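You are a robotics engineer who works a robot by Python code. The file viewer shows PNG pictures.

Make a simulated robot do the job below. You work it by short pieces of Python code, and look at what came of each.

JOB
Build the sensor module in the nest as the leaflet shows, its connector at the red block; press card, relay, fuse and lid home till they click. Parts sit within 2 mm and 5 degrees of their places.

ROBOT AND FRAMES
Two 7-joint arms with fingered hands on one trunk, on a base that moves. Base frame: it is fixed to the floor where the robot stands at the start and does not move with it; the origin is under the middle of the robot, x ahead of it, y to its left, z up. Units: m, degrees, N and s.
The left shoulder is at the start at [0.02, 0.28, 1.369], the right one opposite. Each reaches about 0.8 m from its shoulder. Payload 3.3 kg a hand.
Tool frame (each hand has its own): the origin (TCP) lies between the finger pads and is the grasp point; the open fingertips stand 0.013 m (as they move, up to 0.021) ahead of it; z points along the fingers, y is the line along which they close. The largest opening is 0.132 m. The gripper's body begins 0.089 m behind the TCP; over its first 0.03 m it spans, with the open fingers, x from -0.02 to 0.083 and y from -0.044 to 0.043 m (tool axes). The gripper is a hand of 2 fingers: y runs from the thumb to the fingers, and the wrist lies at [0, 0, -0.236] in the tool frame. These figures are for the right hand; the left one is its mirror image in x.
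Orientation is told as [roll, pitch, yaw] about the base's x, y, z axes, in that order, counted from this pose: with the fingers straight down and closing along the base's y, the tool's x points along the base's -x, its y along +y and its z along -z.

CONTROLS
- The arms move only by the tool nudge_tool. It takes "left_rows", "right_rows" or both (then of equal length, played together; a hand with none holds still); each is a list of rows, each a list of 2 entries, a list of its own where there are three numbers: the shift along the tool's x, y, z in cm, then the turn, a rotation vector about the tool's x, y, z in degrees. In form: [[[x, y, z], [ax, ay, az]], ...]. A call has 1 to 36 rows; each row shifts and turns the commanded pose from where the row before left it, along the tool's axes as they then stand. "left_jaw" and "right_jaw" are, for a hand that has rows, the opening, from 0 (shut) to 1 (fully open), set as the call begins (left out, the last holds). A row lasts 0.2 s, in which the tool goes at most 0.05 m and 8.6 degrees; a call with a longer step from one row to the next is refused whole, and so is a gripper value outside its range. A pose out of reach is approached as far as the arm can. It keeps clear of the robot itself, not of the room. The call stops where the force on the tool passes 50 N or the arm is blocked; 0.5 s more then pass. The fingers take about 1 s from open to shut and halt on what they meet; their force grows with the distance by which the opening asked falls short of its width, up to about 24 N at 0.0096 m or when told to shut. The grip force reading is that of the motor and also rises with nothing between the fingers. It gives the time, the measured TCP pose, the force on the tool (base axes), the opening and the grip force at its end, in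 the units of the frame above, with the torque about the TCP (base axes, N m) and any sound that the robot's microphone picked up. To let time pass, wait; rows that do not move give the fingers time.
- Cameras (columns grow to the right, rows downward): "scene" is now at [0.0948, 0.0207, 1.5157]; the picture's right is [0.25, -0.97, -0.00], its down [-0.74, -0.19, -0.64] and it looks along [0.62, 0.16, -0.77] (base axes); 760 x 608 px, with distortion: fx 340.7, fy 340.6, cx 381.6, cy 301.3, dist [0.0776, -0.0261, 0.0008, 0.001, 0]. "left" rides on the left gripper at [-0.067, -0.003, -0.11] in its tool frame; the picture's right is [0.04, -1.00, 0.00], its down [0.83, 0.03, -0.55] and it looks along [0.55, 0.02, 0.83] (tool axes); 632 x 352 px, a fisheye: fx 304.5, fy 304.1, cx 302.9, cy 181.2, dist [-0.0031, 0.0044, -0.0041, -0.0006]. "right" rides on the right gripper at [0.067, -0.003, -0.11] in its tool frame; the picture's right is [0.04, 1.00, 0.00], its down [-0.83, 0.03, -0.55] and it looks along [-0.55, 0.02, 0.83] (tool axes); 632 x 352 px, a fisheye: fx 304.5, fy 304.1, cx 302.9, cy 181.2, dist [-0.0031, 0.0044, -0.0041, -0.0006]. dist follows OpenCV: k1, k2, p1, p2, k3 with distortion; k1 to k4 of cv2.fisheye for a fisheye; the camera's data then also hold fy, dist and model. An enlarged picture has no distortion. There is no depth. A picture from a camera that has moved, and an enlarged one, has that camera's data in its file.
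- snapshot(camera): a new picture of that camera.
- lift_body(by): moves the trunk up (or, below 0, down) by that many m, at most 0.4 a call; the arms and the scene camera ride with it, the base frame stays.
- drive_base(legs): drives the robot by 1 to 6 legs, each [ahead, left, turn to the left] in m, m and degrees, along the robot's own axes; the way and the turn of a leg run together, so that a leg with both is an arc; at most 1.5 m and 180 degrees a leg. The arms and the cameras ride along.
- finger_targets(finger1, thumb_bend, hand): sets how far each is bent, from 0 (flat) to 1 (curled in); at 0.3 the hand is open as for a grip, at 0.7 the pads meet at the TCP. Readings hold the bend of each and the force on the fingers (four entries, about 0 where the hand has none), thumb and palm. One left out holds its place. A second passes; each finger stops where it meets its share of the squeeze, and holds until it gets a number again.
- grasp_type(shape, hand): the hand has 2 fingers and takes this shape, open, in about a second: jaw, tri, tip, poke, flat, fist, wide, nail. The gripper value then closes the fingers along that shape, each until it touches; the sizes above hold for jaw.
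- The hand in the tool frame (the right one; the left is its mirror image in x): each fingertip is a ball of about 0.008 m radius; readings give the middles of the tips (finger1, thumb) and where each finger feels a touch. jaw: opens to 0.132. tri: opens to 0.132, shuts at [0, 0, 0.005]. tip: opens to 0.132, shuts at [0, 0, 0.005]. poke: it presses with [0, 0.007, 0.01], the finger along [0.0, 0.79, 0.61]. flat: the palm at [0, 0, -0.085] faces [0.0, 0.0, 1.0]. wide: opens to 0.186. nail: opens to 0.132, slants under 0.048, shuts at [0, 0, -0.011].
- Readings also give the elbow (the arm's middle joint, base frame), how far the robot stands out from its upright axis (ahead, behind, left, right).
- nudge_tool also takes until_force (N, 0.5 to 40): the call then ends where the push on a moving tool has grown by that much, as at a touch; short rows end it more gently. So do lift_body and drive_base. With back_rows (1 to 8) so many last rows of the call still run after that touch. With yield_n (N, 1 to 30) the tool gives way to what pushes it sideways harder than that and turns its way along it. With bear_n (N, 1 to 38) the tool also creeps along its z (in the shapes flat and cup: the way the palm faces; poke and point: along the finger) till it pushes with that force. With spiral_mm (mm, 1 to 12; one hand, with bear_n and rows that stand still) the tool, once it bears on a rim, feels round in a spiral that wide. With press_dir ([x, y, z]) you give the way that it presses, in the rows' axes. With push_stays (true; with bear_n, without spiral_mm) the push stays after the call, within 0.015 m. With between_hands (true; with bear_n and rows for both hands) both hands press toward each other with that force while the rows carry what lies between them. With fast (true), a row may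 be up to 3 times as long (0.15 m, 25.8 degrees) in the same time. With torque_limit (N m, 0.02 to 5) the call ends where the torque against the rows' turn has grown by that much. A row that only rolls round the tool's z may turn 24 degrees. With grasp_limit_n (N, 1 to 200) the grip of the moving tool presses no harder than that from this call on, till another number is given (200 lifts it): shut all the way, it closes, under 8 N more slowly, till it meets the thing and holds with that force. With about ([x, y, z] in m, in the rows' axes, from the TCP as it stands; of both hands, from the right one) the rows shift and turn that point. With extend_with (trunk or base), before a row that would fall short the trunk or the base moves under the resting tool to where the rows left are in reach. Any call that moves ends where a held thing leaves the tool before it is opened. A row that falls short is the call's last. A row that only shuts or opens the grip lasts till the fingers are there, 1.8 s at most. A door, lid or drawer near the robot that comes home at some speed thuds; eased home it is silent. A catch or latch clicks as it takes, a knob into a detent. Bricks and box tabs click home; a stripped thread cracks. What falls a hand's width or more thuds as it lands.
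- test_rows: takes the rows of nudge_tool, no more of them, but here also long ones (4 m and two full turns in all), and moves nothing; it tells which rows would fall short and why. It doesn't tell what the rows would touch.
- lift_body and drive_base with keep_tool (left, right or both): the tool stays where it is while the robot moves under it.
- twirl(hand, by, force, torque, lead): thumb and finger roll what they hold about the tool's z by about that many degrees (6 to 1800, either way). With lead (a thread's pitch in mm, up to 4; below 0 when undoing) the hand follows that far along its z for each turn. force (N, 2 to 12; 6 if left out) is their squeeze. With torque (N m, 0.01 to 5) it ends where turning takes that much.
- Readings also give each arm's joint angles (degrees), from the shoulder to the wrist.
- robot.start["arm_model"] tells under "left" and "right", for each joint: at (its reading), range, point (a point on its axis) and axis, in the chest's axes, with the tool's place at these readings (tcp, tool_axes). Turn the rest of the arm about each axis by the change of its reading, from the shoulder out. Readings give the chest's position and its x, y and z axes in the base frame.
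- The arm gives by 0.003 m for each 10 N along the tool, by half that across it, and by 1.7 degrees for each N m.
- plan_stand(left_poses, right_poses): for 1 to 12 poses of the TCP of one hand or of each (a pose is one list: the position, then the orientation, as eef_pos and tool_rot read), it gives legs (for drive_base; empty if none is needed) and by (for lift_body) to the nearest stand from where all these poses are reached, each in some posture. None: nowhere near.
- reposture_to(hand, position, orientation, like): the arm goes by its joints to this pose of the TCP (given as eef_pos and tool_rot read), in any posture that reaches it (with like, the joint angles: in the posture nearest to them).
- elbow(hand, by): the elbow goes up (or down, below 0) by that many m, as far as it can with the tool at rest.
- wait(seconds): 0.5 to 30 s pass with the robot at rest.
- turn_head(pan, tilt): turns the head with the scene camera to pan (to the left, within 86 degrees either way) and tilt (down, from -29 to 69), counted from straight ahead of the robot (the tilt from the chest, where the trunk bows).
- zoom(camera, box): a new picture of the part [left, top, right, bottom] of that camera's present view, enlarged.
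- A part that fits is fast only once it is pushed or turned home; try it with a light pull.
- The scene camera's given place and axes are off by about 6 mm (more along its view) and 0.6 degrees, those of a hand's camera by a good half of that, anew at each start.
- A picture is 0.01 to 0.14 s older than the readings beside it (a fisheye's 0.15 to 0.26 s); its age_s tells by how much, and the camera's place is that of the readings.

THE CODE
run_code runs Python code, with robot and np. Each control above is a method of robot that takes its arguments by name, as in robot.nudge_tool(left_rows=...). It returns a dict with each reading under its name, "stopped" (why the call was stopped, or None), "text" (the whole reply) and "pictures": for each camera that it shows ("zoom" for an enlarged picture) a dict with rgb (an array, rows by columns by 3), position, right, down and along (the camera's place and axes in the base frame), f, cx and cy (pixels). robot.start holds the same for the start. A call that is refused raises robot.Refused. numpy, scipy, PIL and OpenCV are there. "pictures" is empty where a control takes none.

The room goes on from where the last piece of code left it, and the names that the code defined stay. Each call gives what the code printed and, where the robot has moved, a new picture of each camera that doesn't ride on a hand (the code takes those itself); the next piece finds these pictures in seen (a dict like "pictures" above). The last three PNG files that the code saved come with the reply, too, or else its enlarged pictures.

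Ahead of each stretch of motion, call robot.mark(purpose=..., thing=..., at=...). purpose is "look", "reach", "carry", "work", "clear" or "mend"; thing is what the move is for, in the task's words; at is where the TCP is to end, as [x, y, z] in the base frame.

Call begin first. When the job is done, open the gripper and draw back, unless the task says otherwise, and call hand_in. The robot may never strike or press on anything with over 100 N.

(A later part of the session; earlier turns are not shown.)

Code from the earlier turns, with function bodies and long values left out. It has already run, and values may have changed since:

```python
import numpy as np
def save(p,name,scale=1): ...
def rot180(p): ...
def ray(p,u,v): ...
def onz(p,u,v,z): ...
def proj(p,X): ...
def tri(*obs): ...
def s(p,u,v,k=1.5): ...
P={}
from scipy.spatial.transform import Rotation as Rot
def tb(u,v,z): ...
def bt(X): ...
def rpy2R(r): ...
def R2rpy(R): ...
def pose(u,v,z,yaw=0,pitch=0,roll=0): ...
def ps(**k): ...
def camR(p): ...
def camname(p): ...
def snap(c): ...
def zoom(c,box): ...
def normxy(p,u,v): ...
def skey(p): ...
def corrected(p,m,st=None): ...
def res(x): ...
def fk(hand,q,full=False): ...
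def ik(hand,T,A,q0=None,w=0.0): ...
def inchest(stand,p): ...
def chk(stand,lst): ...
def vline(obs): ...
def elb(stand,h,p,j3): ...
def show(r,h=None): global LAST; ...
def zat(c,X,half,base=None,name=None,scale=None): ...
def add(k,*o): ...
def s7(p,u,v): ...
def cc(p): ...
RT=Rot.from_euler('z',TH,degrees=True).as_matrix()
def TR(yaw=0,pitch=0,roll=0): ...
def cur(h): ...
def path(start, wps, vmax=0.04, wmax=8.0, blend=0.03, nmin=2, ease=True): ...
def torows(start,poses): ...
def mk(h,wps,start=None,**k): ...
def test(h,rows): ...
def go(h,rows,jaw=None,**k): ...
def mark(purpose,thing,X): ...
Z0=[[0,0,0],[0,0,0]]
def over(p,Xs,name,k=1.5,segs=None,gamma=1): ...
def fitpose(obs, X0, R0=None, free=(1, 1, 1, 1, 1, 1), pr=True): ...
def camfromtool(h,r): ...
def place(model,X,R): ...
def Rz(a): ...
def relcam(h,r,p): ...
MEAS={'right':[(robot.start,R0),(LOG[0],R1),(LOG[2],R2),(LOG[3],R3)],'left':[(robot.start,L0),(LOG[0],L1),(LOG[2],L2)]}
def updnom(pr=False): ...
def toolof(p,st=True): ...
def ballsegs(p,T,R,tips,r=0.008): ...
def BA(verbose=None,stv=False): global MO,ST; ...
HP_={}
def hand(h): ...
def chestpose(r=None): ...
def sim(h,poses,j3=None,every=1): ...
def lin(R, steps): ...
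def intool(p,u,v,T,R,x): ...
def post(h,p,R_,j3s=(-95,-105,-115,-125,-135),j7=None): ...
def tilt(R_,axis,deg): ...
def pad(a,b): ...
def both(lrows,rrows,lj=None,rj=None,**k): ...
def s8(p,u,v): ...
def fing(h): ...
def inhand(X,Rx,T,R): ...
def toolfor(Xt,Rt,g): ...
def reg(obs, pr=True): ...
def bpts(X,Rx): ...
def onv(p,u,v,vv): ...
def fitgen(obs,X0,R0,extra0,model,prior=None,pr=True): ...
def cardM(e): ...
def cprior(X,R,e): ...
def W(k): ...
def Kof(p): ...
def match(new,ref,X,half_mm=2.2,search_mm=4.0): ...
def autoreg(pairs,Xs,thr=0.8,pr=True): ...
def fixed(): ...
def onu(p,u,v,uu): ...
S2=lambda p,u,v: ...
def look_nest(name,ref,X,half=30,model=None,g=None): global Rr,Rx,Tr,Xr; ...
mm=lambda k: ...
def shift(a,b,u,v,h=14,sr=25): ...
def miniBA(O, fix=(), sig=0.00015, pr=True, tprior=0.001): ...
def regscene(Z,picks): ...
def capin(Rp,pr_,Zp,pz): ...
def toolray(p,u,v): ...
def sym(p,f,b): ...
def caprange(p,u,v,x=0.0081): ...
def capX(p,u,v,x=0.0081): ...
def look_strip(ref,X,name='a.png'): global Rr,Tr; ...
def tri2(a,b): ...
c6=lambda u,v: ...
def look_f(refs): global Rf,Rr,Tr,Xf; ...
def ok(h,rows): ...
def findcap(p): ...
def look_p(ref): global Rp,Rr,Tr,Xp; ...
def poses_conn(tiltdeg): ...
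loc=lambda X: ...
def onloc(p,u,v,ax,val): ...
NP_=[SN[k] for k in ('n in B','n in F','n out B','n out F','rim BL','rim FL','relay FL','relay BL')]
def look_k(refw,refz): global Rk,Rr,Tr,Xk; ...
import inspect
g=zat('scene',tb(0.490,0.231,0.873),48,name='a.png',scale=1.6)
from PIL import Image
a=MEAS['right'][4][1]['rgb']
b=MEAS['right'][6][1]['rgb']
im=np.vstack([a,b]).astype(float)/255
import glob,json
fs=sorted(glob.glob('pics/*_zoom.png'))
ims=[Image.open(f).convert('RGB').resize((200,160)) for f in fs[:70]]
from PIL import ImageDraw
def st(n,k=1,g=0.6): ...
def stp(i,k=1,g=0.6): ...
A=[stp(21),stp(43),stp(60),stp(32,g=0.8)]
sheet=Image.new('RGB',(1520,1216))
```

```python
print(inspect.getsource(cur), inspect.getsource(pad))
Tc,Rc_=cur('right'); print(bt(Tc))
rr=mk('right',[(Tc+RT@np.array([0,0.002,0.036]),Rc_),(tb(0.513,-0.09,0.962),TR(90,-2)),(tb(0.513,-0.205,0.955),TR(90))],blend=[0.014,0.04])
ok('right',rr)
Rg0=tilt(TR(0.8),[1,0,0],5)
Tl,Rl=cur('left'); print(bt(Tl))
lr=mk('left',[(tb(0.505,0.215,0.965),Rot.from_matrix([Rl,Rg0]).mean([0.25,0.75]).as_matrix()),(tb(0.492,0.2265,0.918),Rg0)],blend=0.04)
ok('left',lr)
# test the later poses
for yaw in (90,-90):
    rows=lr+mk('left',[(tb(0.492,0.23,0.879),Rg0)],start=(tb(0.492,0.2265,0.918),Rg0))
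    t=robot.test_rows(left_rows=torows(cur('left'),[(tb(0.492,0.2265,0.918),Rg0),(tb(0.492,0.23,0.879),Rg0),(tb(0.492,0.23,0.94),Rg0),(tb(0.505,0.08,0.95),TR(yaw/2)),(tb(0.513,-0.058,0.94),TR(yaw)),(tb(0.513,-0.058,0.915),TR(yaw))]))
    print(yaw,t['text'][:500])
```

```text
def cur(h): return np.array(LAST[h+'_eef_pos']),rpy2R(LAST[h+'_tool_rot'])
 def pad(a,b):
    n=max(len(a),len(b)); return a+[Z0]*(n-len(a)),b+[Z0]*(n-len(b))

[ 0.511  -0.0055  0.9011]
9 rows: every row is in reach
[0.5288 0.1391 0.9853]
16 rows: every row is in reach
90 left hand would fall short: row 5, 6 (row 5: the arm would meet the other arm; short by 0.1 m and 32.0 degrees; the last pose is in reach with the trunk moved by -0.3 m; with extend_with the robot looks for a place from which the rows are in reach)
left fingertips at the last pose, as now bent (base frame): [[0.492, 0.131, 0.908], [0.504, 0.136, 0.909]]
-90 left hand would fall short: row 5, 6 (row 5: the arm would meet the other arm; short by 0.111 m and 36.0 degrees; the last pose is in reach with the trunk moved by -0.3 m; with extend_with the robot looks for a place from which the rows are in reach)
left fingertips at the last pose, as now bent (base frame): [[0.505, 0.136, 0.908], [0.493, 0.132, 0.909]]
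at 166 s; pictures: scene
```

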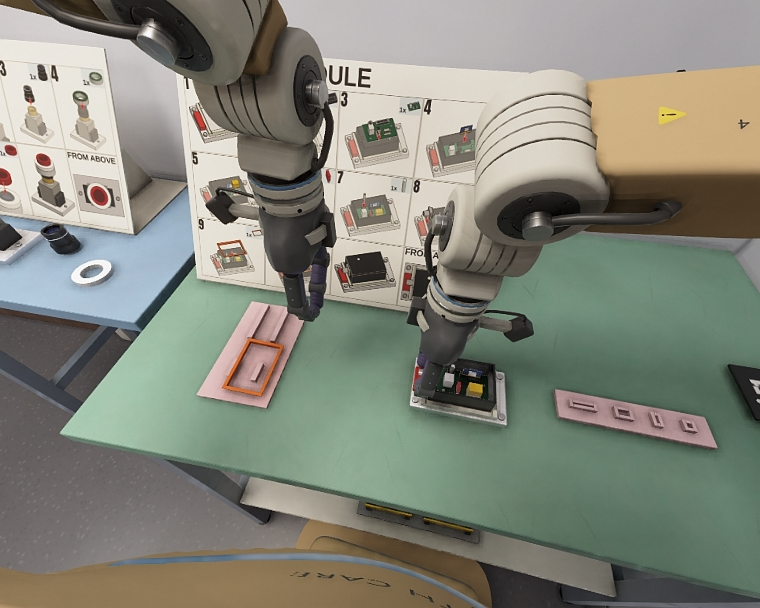

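```python
mark('reach','gasket',tb(0.492,0.2265,0.918))
r=both(lr+[Z0]*2,rr,lj=0.52,rj=0.55)
hand('left'); hand('right')
Lg=zat('left',tb(0.488,0.231,0.873),120,base=HP_['left']); over(Lg,[P[k] for k in P if k.startswith(('gas','mat'))],'a.png',k=2,gamma=0.8)
Sg=zat('scene',tb(0.490,0.231,0.873),48); over(Sg,[P[k] for k in P if k.startswith(('gas','mat'))],'b.png',k=1.6,gamma=0.8)
Rw=zat('right',tb(0.513,-0.058,0.90),60,base=HP_['right']); over(Rw,NP_,'c.png',k=2,gamma=0.55)
```

```text
t 169.8 stopped: None
  left tab [0.4937 0.2273 0.9189] rot [5.3  0.   0.95] F [-0.5, -1.5, -0.5] M [0.0, -0.02, 0.0] w 0.0684 gf 0.1
    q [129.0, 29.0, -122.6, 131.7, -65.0, 16.5, -79.8] elbow [0.4495 0.3808 1.3135] tips [[-0.0001, 0.0427, 0.0047], [-0.0002, -0.0435, 0.0051]]
  right tab [ 0.5148 -0.2056  0.9572] rot [ 0.1  -0.1  90.25] F [-0.4, 1.1, 0.6] M [-0.02, 0.0, 0.01] w 0.0731 gf 0.1
    q [125.6, 22.7, -111.6, 115.4, -69.7, 24.4, -2.3] elbow [ 0.422  -0.3864  1.3095] tips [[-0.0003, 0.0443, 0.0052], [-0.0001, -0.0448, 0.0048]]
   ["left joints allow a turn about the tool's z of: [90.0, -250.0]", "right joints allow a turn about the tool's z of: [170.0, -170.0]", 'stops so far: 1']
   chest [ 0.1884 -0.0058  1.1639]
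at 170 s; pictures: scene, a.png, b.png, c.png
```

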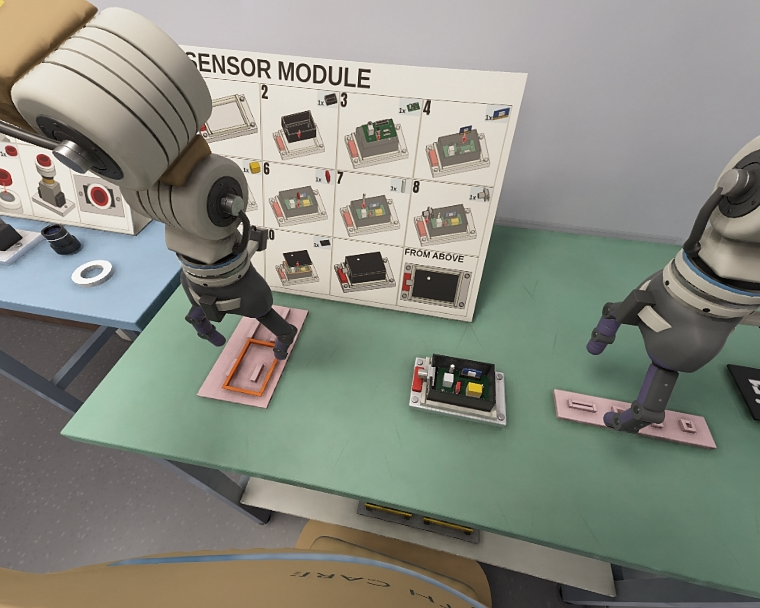

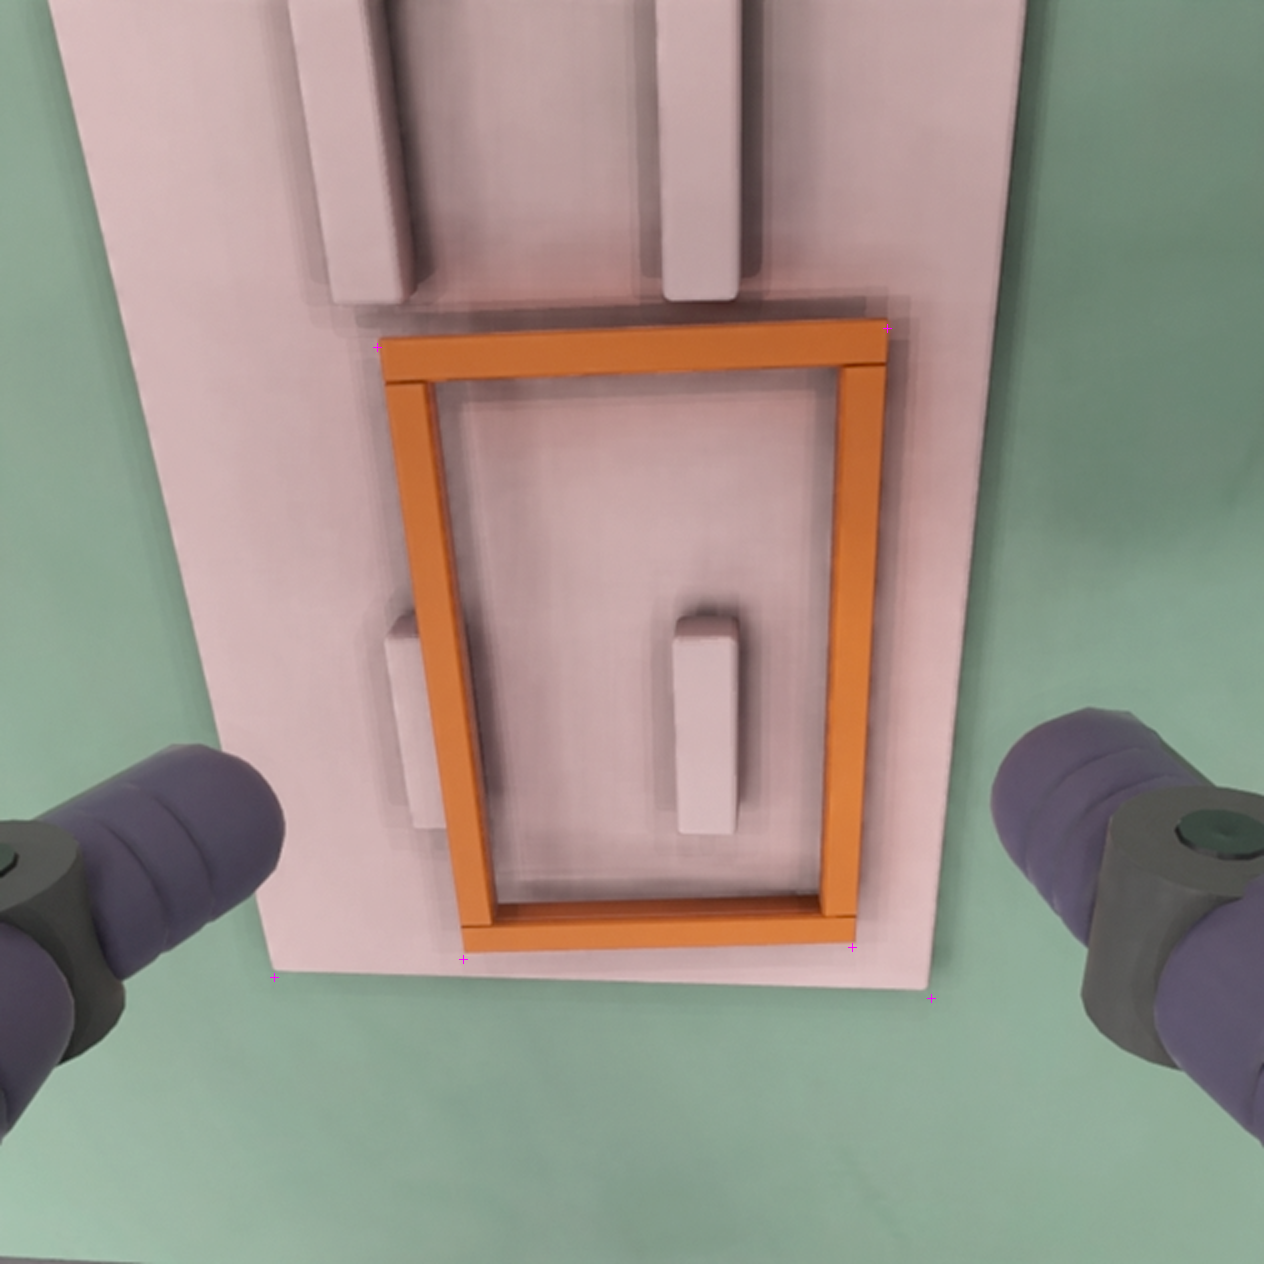

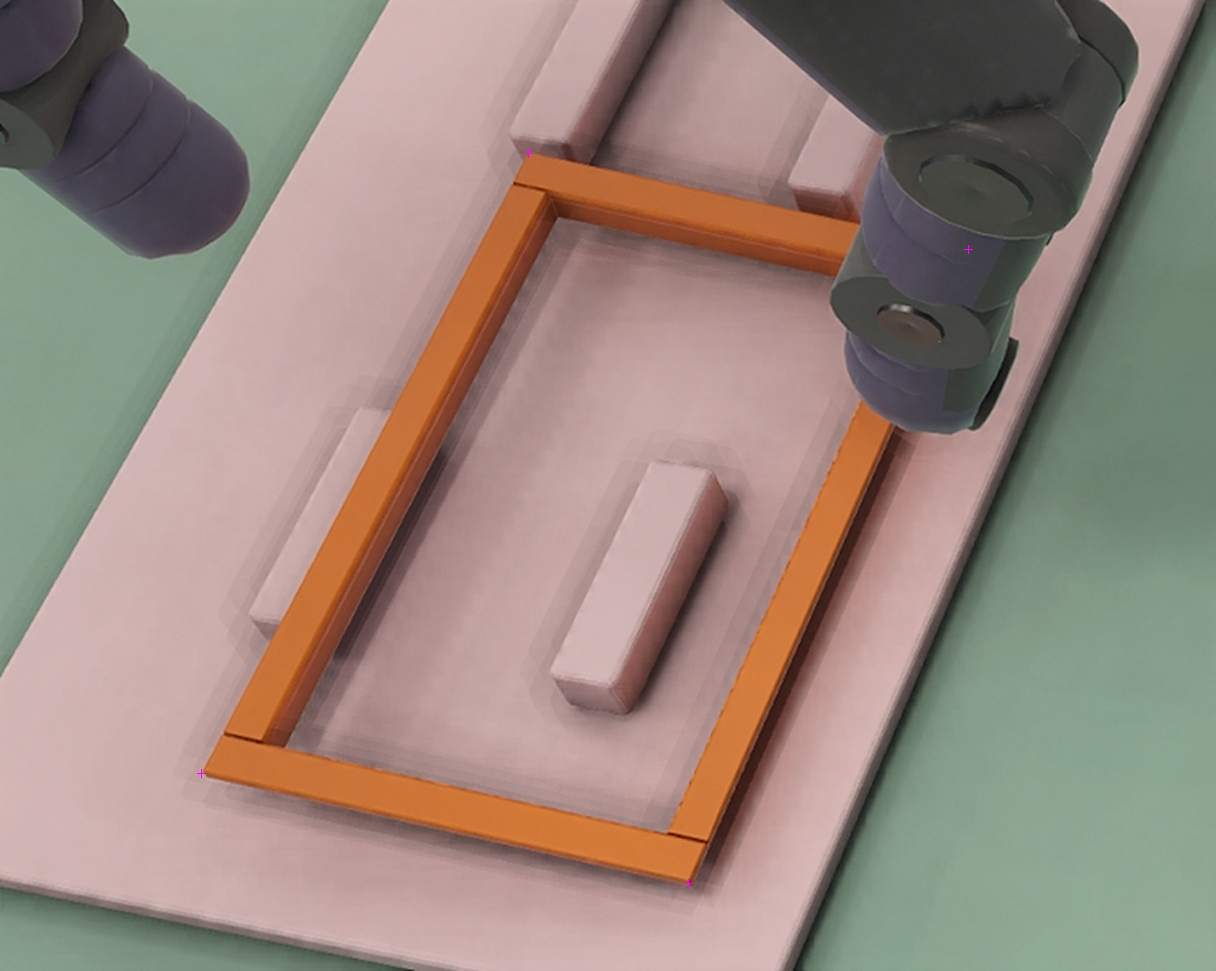

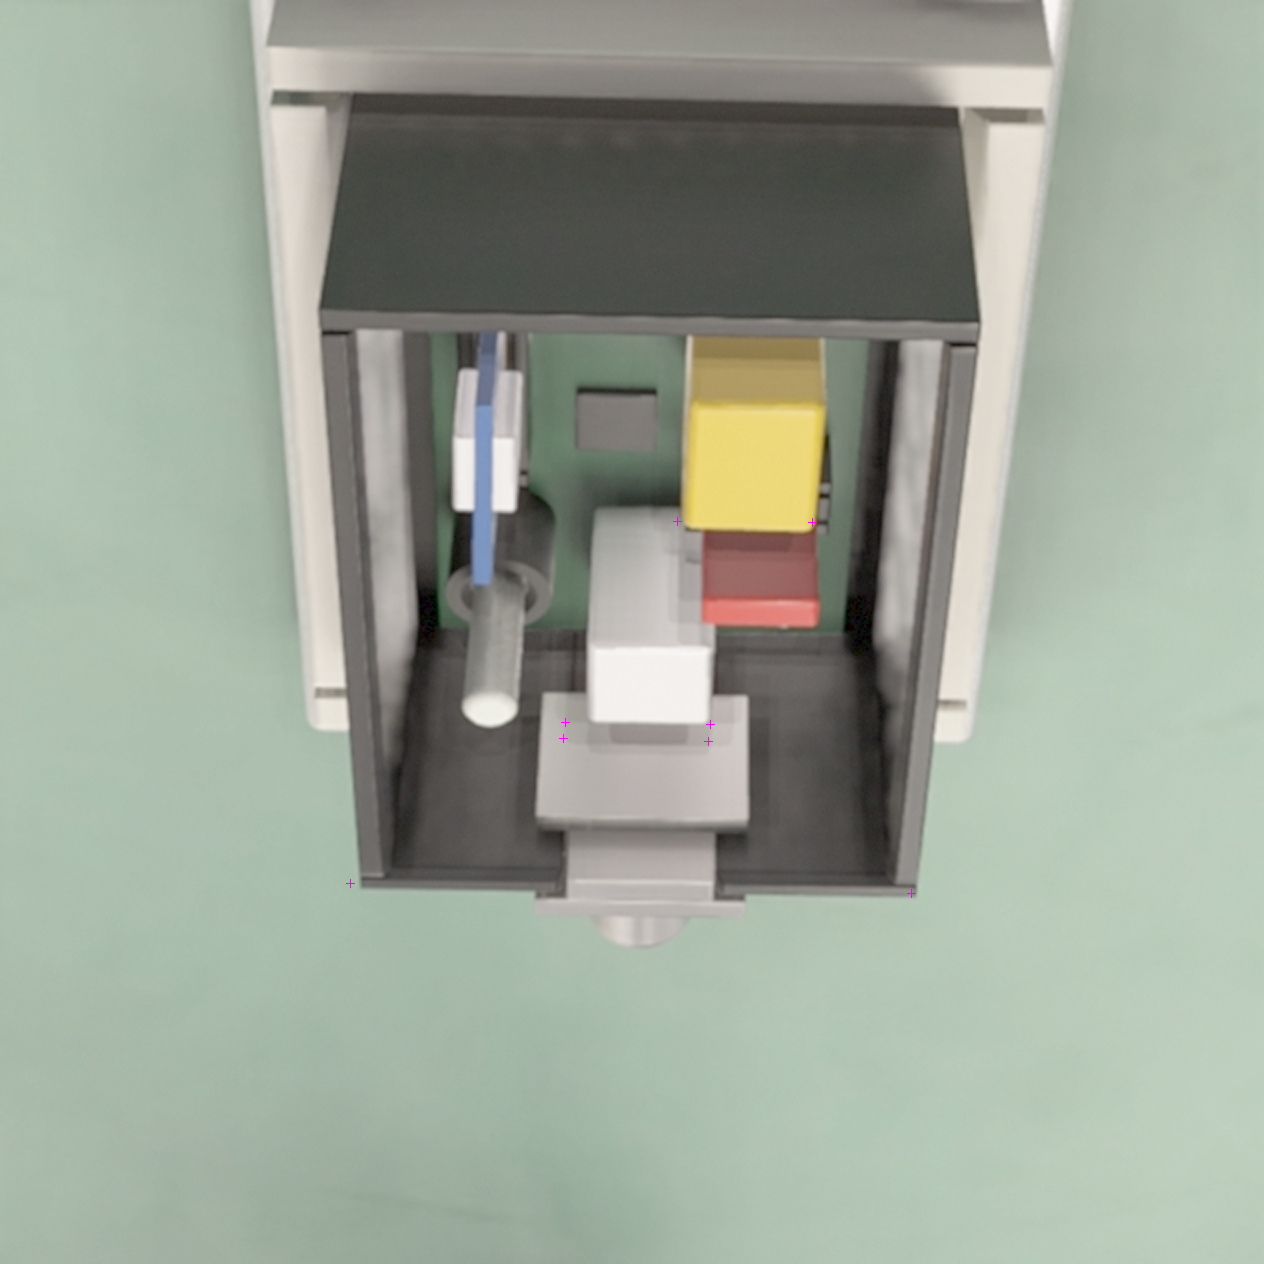

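```python
PL={'gBL':(380,339),'gBR':(888,319),'gFR':(855,941),'gFL':(464,952),'giBL':(426,382),'giFR':(822,915),'giFL':(492,925),
    'r2BL':(673,640),'r2BR':(738,640),'r2FR':(735,833),'r2FL':(679,833),'r1BL':(385,638),'r1FL':(415,827),'R1FL':(333,303),'R1FR':(405,303),'R2FL':(665,300),'R2FR':(737,299),'mFL':(274,969),'mFR':(927,989)}
PS={'gBL':(528,153),'gFR':(691,881),'gFL':(204,773),'giBL':(546,191),'giFR':(668,834),'giFL':(263,742),'r2BL':(650,462),'r2BR':(711,469),'r2FR':(617,687),'r2FL':(552,679),'r1BL':(358,406),'r1FL':(249,618),'R1FL':(510,135),'R1FR':(566,143),'R2FL':(789,186),'R2FR':(851,195)}
Sw=zat('scene',tb(0.490,0.238,0.868),68); over(Sw,[P[k] for k in P if k.startswith(('mat'))],'b.png',k=1.6,gamma=0.8)
z1=zat('scene',P['gas FR']+RT@np.array([0.008,0,0]),14); over(z1,[],'a.png',k=1.5,gamma=0.7)
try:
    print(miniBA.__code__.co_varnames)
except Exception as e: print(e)
```

```text
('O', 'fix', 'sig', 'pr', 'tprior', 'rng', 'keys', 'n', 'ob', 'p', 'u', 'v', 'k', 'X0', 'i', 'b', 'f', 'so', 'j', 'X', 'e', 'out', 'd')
at 170 s; pictures: b.png, a.png
```

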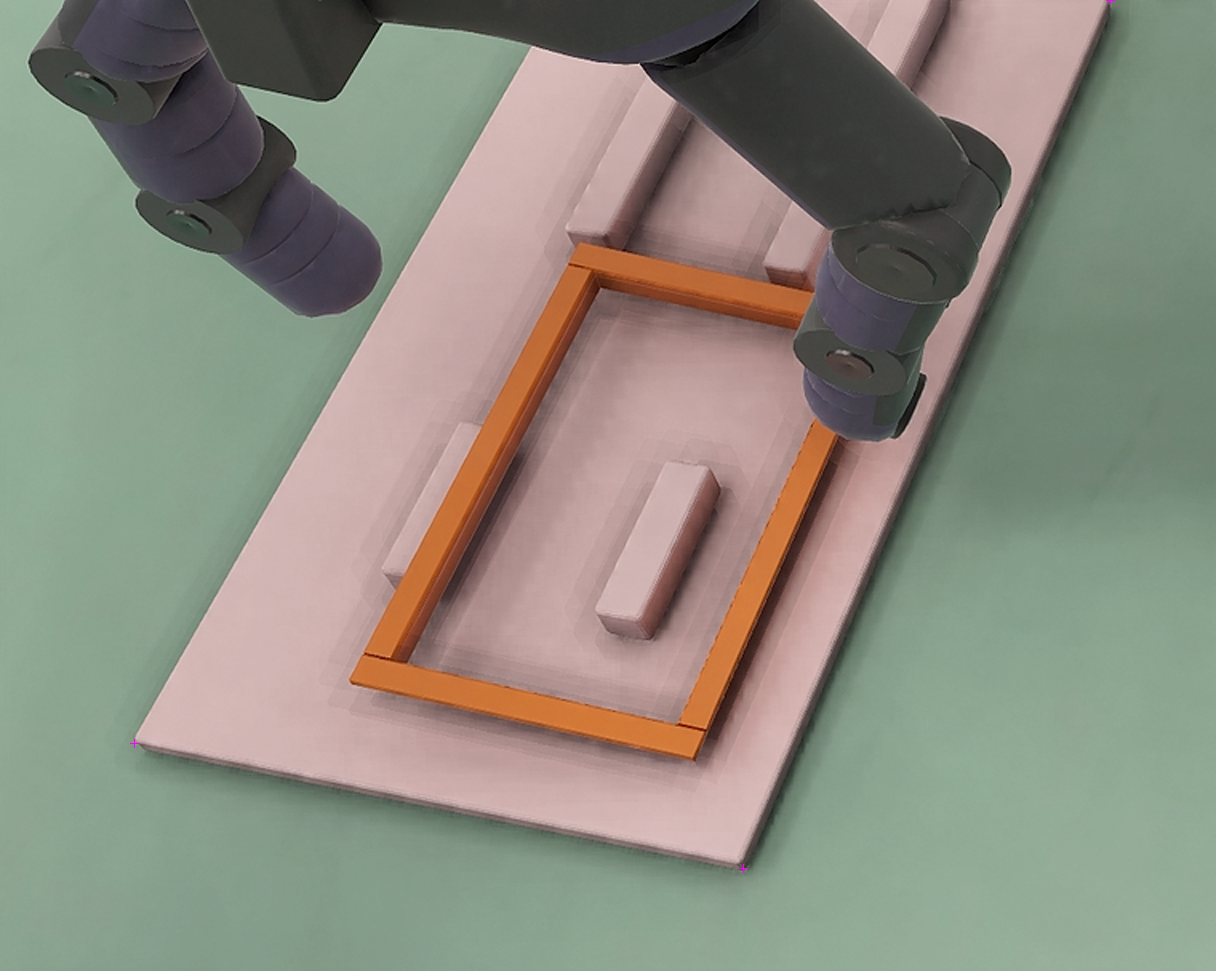

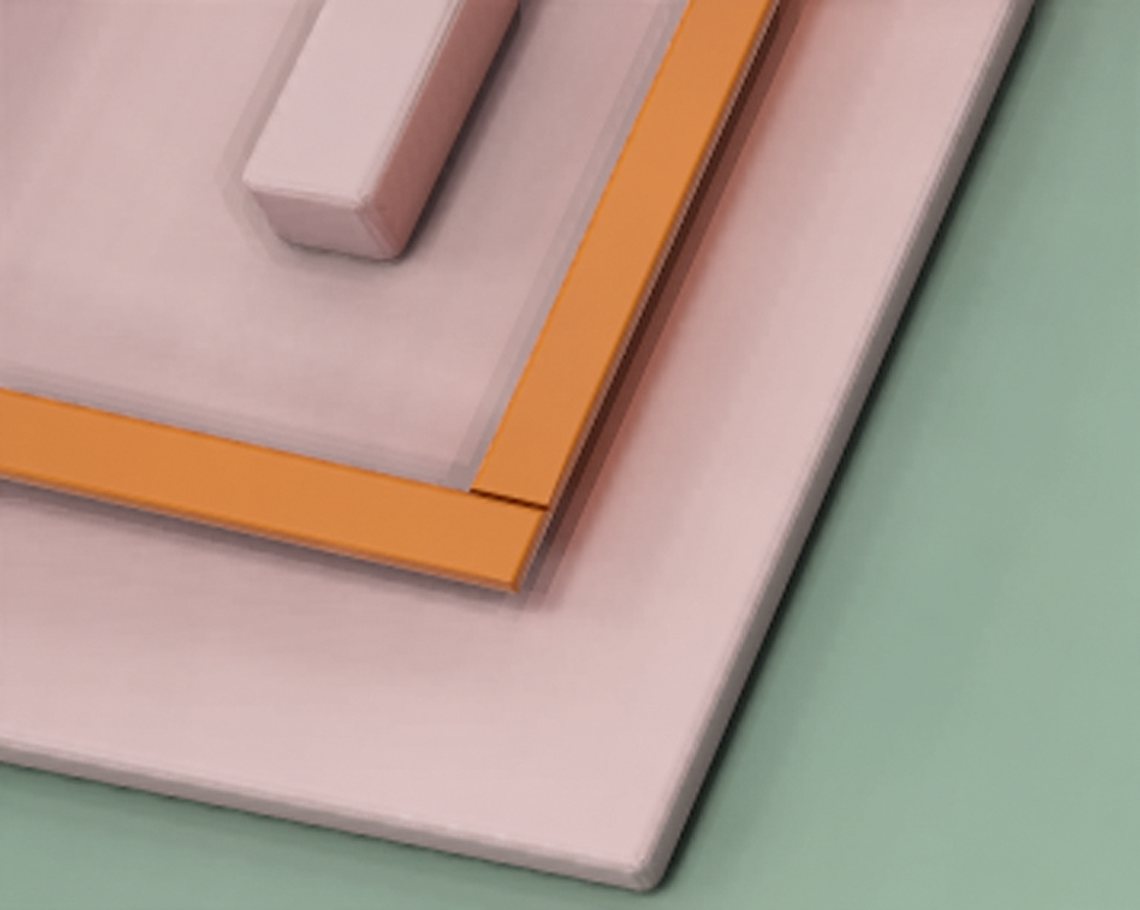

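```python
O={}
for k,v in PL.items(): O.setdefault(k,[]).append(S2(Lg,*v))
for k,v in PS.items(): O[k].append(s(Sg,*v,k=1.6))
O['mFL'].append(s(Sw,136,740,k=1.6)); O['mFR'].append(s(Sw,741,861,k=1.6))
O['gBR'].append(s(g,968,248,k=1.6))
try:
    out=miniBA(O); print(type(out))
except Exception as e:
    import traceback; traceback.print_exc()
```

```text
gBL [529.15 257.92 874.92] [0.05 0.2 ]
gBR [530.16 203.37 870.55] [0.   0.01]
gFR [448.18 201.91 870.53] [0.02 0.09]
gFL [447.2  256.73 875.08] [0.03 0.13]
giBL [524.64 253.41 874.8 ] [0.07 0.27]
giFR [452.58 206.68 870.73] [0.02 0.08]
giFL [451.92 252.34 874.9 ] [0.03 0.11]
r2BL [493.92 226.76 872.8 ] [0.05 0.19]
r2BR [494.3  218.91 873.48] [0.13 0.53]
r2FR [466.75 218.78 872.8 ] [0.07 0.28]
r2FL [466.32 226.26 872.52] [0.05 0.19]
r1BL [493.66 262.58 873.03] [0.06 0.24]
r1FL [466.23 262.09 872.8 ] [0.01 0.05]
R1FL [532.42 263.2  872.49] [0.09 0.35]
R1FR [532.45 255.18 873.13] [0.04 0.15]
R2FL [532.53 227.06 872.43] [0.05 0.19]
R2FR [532.66 219.36 872.63] [0.1  0.39]
mFL [435.2  289.79 865.16] [0.03 0.13]
mFR [436.18 190.47 865.33] [0.02 0.1 ]
left [-0.08  0.2   0.12] [ 0.1 -0.2  0.2]
scene [-0.01 -0.08 -0.11] [-0.2  0.3 -0.3]
scene [ 0.09 -0.13 -0.01] [-0.1 -0.1 -0.1]
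<class 'dict'>
at 170 s; pictures: none, as the robot has not moved
```

```python
GO=out
Tl,Rl=toolof(HP_['left']); print(bt(Tl)*1000)
Rg=tilt(TR(0.9),[1,0,0],4.0)
Tg=tb(0.5015,0.2301,0.8808)
mark('reach','gasket',Tg)
rows=mk('left',[(tb(0.501,0.2298,0.897),Rg),(Tg+[0,0,0.004],Rg)],start=(Tl,Rl),vmax=0.012,blend=0.01)
if ok('left',rows):
    r=go('left',rows+[Z0]*2,jaw=0.465)
    hand('left')
    Lg2=zat('left',tb(0.495,0.231,0.873),150,base=HP_['left'])
    Lg1=Lg
    autoreg((Lg2,Lg),[GO[k] for k in GO])
    Tl,Rl=toolof(HP_['left']); print(bt(Tl)*1000,Rot.from_matrix(RT.T@Rl@TR(0).T@RT).as_euler('xyz',degrees=True))
    print([np.round(bt(Tl+Rl@np.array(t))*1000,1) for t in LAST['left_fingertips']])
    over(Lg2,[GO[k] for k in GO],'a.png',k=2,gamma=0.8)
    Sg2=zat('scene',tb(0.497,0.231,0.875),48); over(Sg2,[GO[k] for k in GO],'b.png',k=1.6,gamma=0.7)
```

```text
[493.663  227.1443 917.5804]
5 rows: every row is in reach
t 171.3 stopped: None
  left tab [0.4999 0.2296 0.8858] rot [ 3.6  -0.1   0.95] F [0.1, 0.5, -0.9] M [-0.03, 0.01, 0.0] w 0.0614 gf 0.0
    q [123.8, 29.7, -126.5, 129.8, -61.9, 9.7, -82.7] elbow [0.4597 0.3859 1.2891] tips [[-0.0002, 0.0382, 0.005], [-0.0003, -0.0401, 0.0037]]
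   ["left joints allow a turn about the tool's z of: [90.0, -250.0]", 'stops so far: 1']
   chest [ 0.1878 -0.0058  1.1665]
autoreg left 14 pts rms 0.172 [-0.91 -0.06 -1.25] [-0.  -0.   2.1]
[499.9784 229.1776 884.0988] [ 3.5817 -0.0427  0.9434]
[array([499.5, 267.6, 881.5]), array([500.9, 189.4, 877.9])]
at 171 s; pictures: scene, a.png, b.png
```

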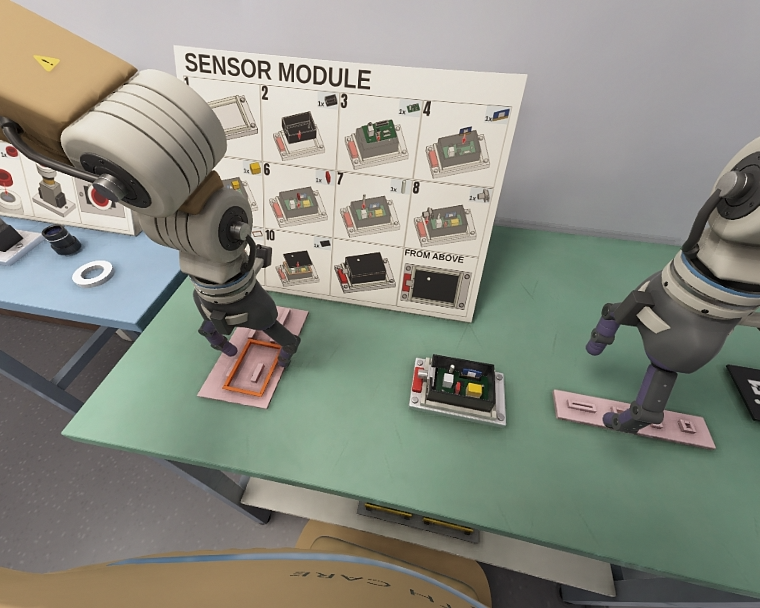

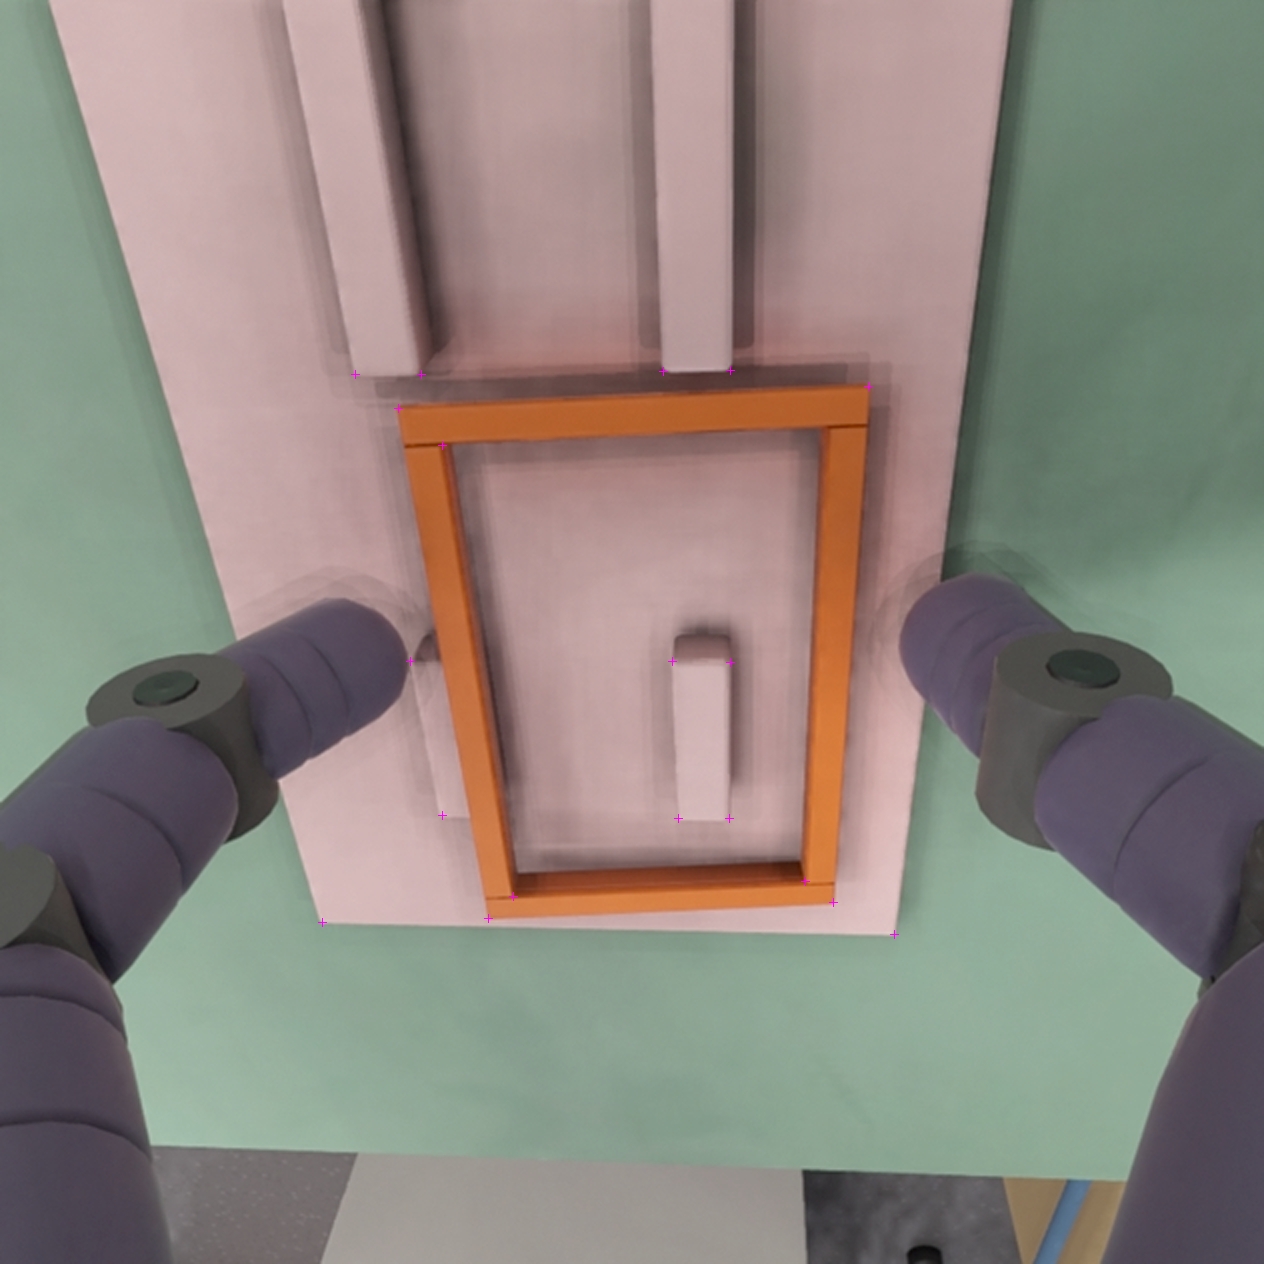

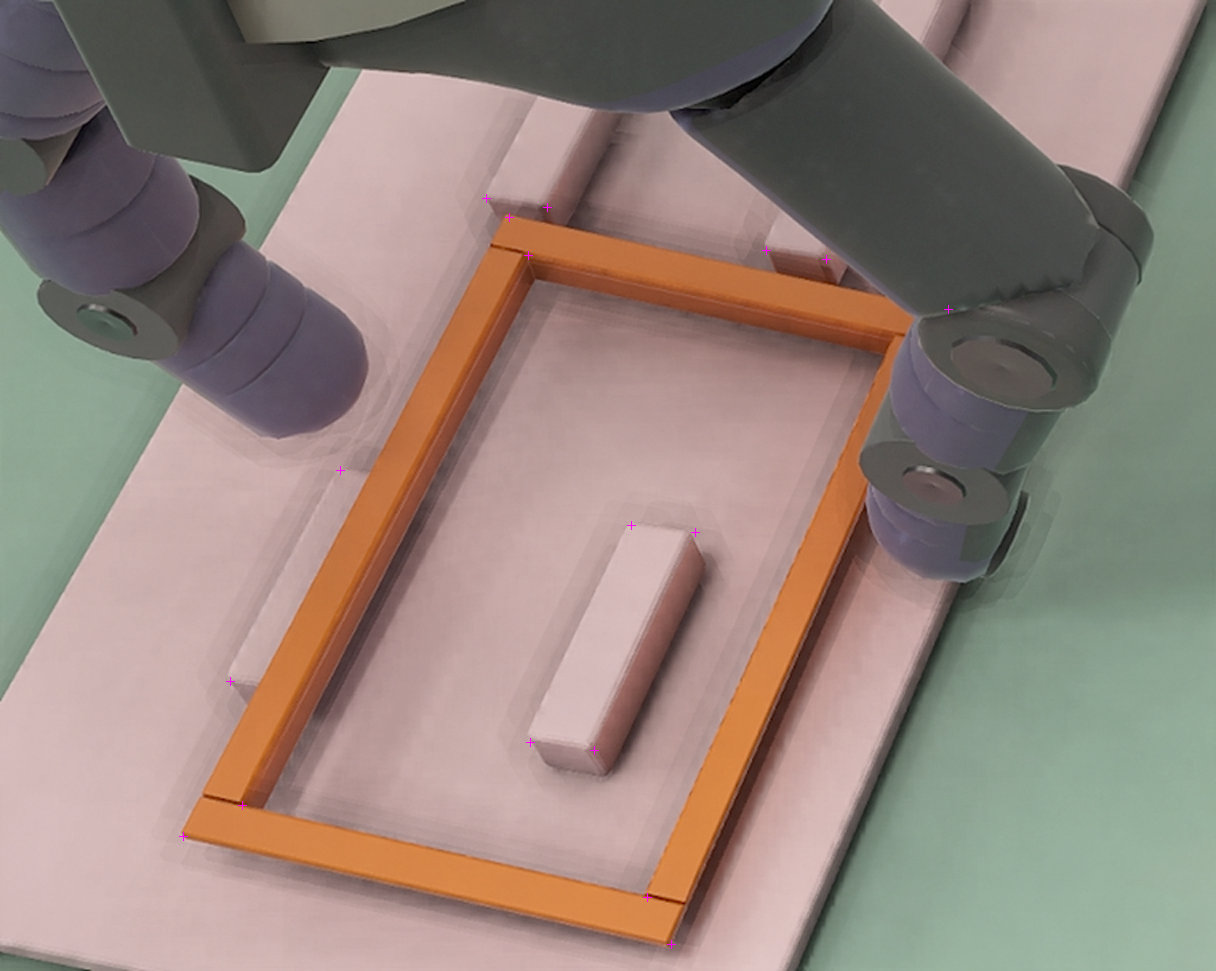

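```python
def circ(p,X,r=0.008):
    o=np.array(cc(p)['position']); d=(X-o)/np.linalg.norm(X-o); a=np.cross(d,[0,0,1.]); a/=np.linalg.norm(a); b=np.cross(d,a)
    return np.array([X+r*(np.cos(t)*a+np.sin(t)*b) for t in np.linspace(0,2*np.pi,40)])
tips=[Tl+Rl@np.array(t) for t in LAST['left_fingertips']]
za=zat('left',tips[0],45,base=HP_['left']); zb=zat('left',tips[1],45,base=HP_['left'])
over(za,[tips[0]],'a.png',k=1.2,gamma=0.6,segs=[circ(za,tips[0])]); over(zb,[tips[1]],'b.png',k=1.2,gamma=0.6,segs=[circ(zb,tips[1])])
autoreg((Sg2,Sg),[GO[k] for k in GO])
over(Sg2,tips,'c.png',k=1.6,gamma=0.6,segs=[circ(Sg2,t) for t in tips])
```

```text
autoreg scene 15 pts rms 0.082 [ 0.06 -0.04 -0.21] [-0.2  0.4 -0.6]
at 171 s; pictures: a.png, b.png, c.png
```

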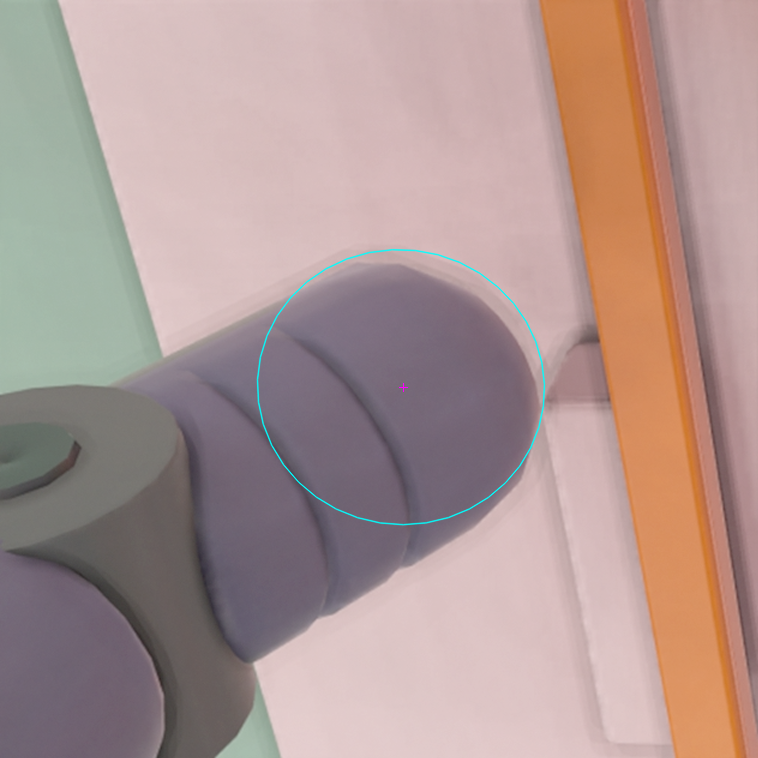

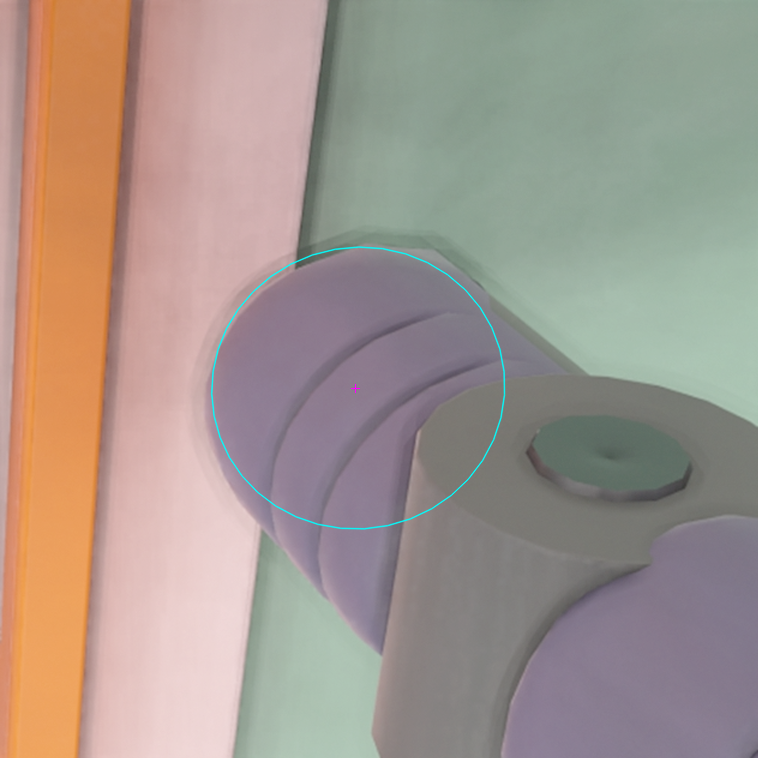

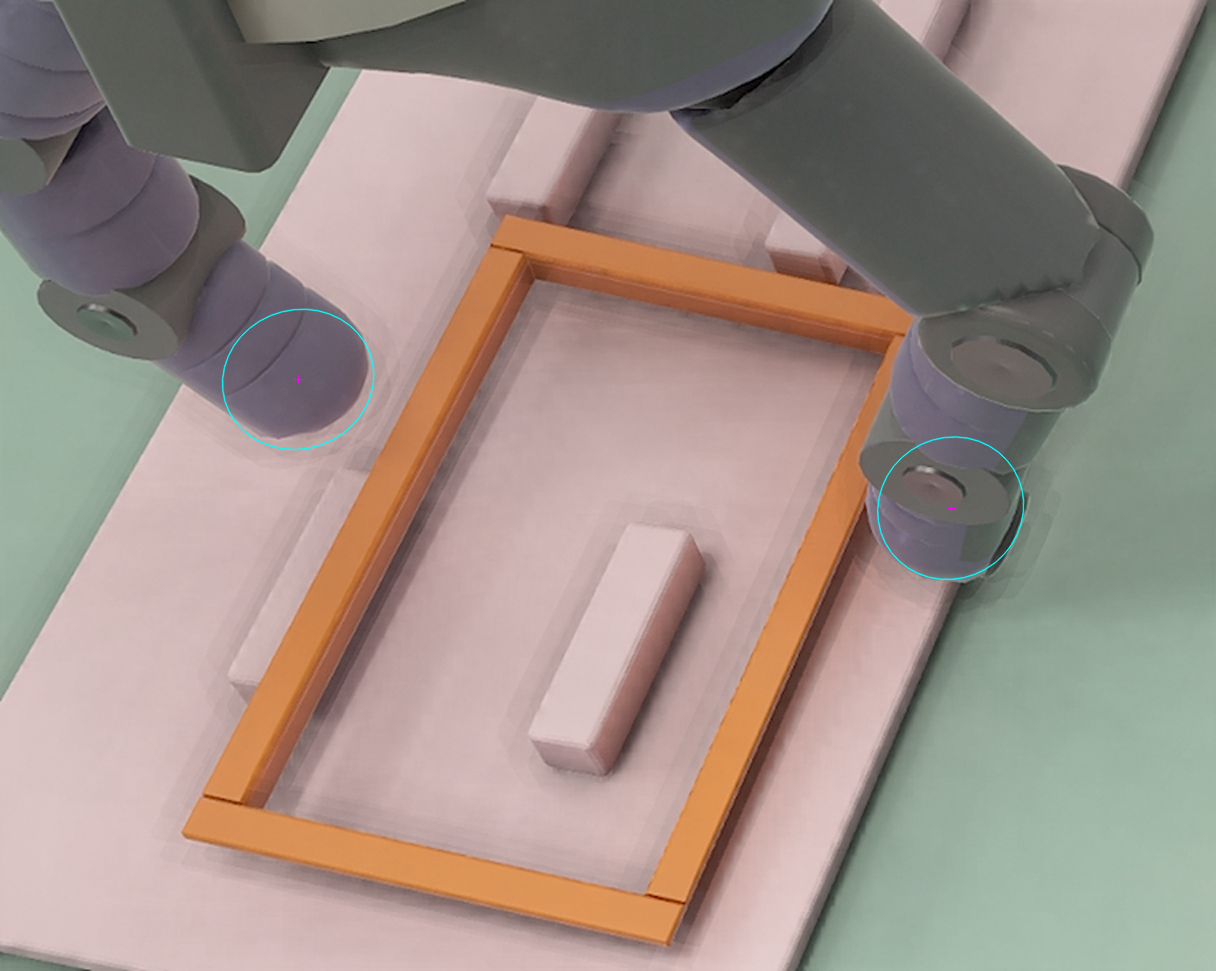

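```python
rows=lin(Rl,[(2.0,1.0,-0.6),(0,0,-1),(0,0,-1),(0,0,-0.8),(0,0,-0.7),(0,0,-0.6),(0,0,-0.6),(0,0,-0.6)])
rows[0][1]=[round(float(x),3) for x in Rl.T@RT@np.array([0.5,0,0])]
r=go('left',rows,jaw=0.437,until_force=2.0)
r=robot.wait(seconds=0.5); show(r,'left'); fing('left')
def look_g():
    global Tl,Rl,Lg2,Sg2,tips
    hand('left')
    Lg2=zat('left',tb(0.495,0.231,0.873),150,base=HP_['left'])
    autoreg((Lg2,Lg2r),[GO[k] for k in GO if k[0]!='g'])
    Tl,Rl=toolof(HP_['left']); print(bt(Tl)*1000,Rot.from_matrix(RT.T@Rl@TR(0).T@RT).as_euler('xyz',degrees=True))
    tips=[Tl+Rl@np.array(t) for t in LAST['left_fingertips']]; print([np.round(bt(t)*1000,1) for t in tips])
    over(Lg2,[GO[k] for k in GO],'a.png',k=2,gamma=0.8)
    Sg2=zat('scene',tb(0.497,0.231,0.875),48); over(Sg2,[GO[k] for k in GO],'b.png',k=1.6,gamma=0.7)
Lg2r=Lg2
look_g()
```

```text
t 173.1 stopped: None
  left tab [0.5011 0.2298 0.8788] rot [4.1  0.2  0.85] F [-0.4, 0.4, 0.1] M [-0.03, 0.03, -0.01] w 0.0579 gf 0.0
    q [122.7, 28.9, -126.7, 128.7, -61.9, 9.1, -83.0] elbow [0.4669 0.3817 1.2862] tips [[0.0, 0.0367, 0.0047], [0.0001, -0.0375, 0.0038]]
   ["left joints allow a turn about the tool's z of: [90.0, -250.0]", 'stops so far: 1']
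   chest [ 0.1878 -0.0058  1.1665]
t 173.6 stopped: None
  left tab [0.501  0.2298 0.8788] rot [4.1  0.2  0.85] F [0.6, 0.0, -0.4] M [-0.01, -0.02, -0.01] w 0.0579 gf 0.0
    q [122.7, 28.9, -126.7, 128.7, -61.9, 9.1, -83.0] elbow [0.4669 0.3817 1.2862] tips [[0.0, 0.0367, 0.0047], [0.0001, -0.0375, 0.0038]]
   ['stops so far: 1']
   chest [ 0.1878 -0.0058  1.1665]
   fingers [0.0, 0.0, 0.1, 0.0, 0.1, 0.0] touch None meanF [0.11, 0.16, 0.14]
autoreg left 11 pts rms 0.091 [-0.72 -1.24 -1.29] [-0.1 -1.   0.7]
[502.1793 228.7313 878.6176] [4.0472 0.1058 0.9427]
[array([501.6, 265.7, 876.5]), array([502.7, 191.6, 872.2])]
at 174 s; pictures: scene, a.png, b.png
```

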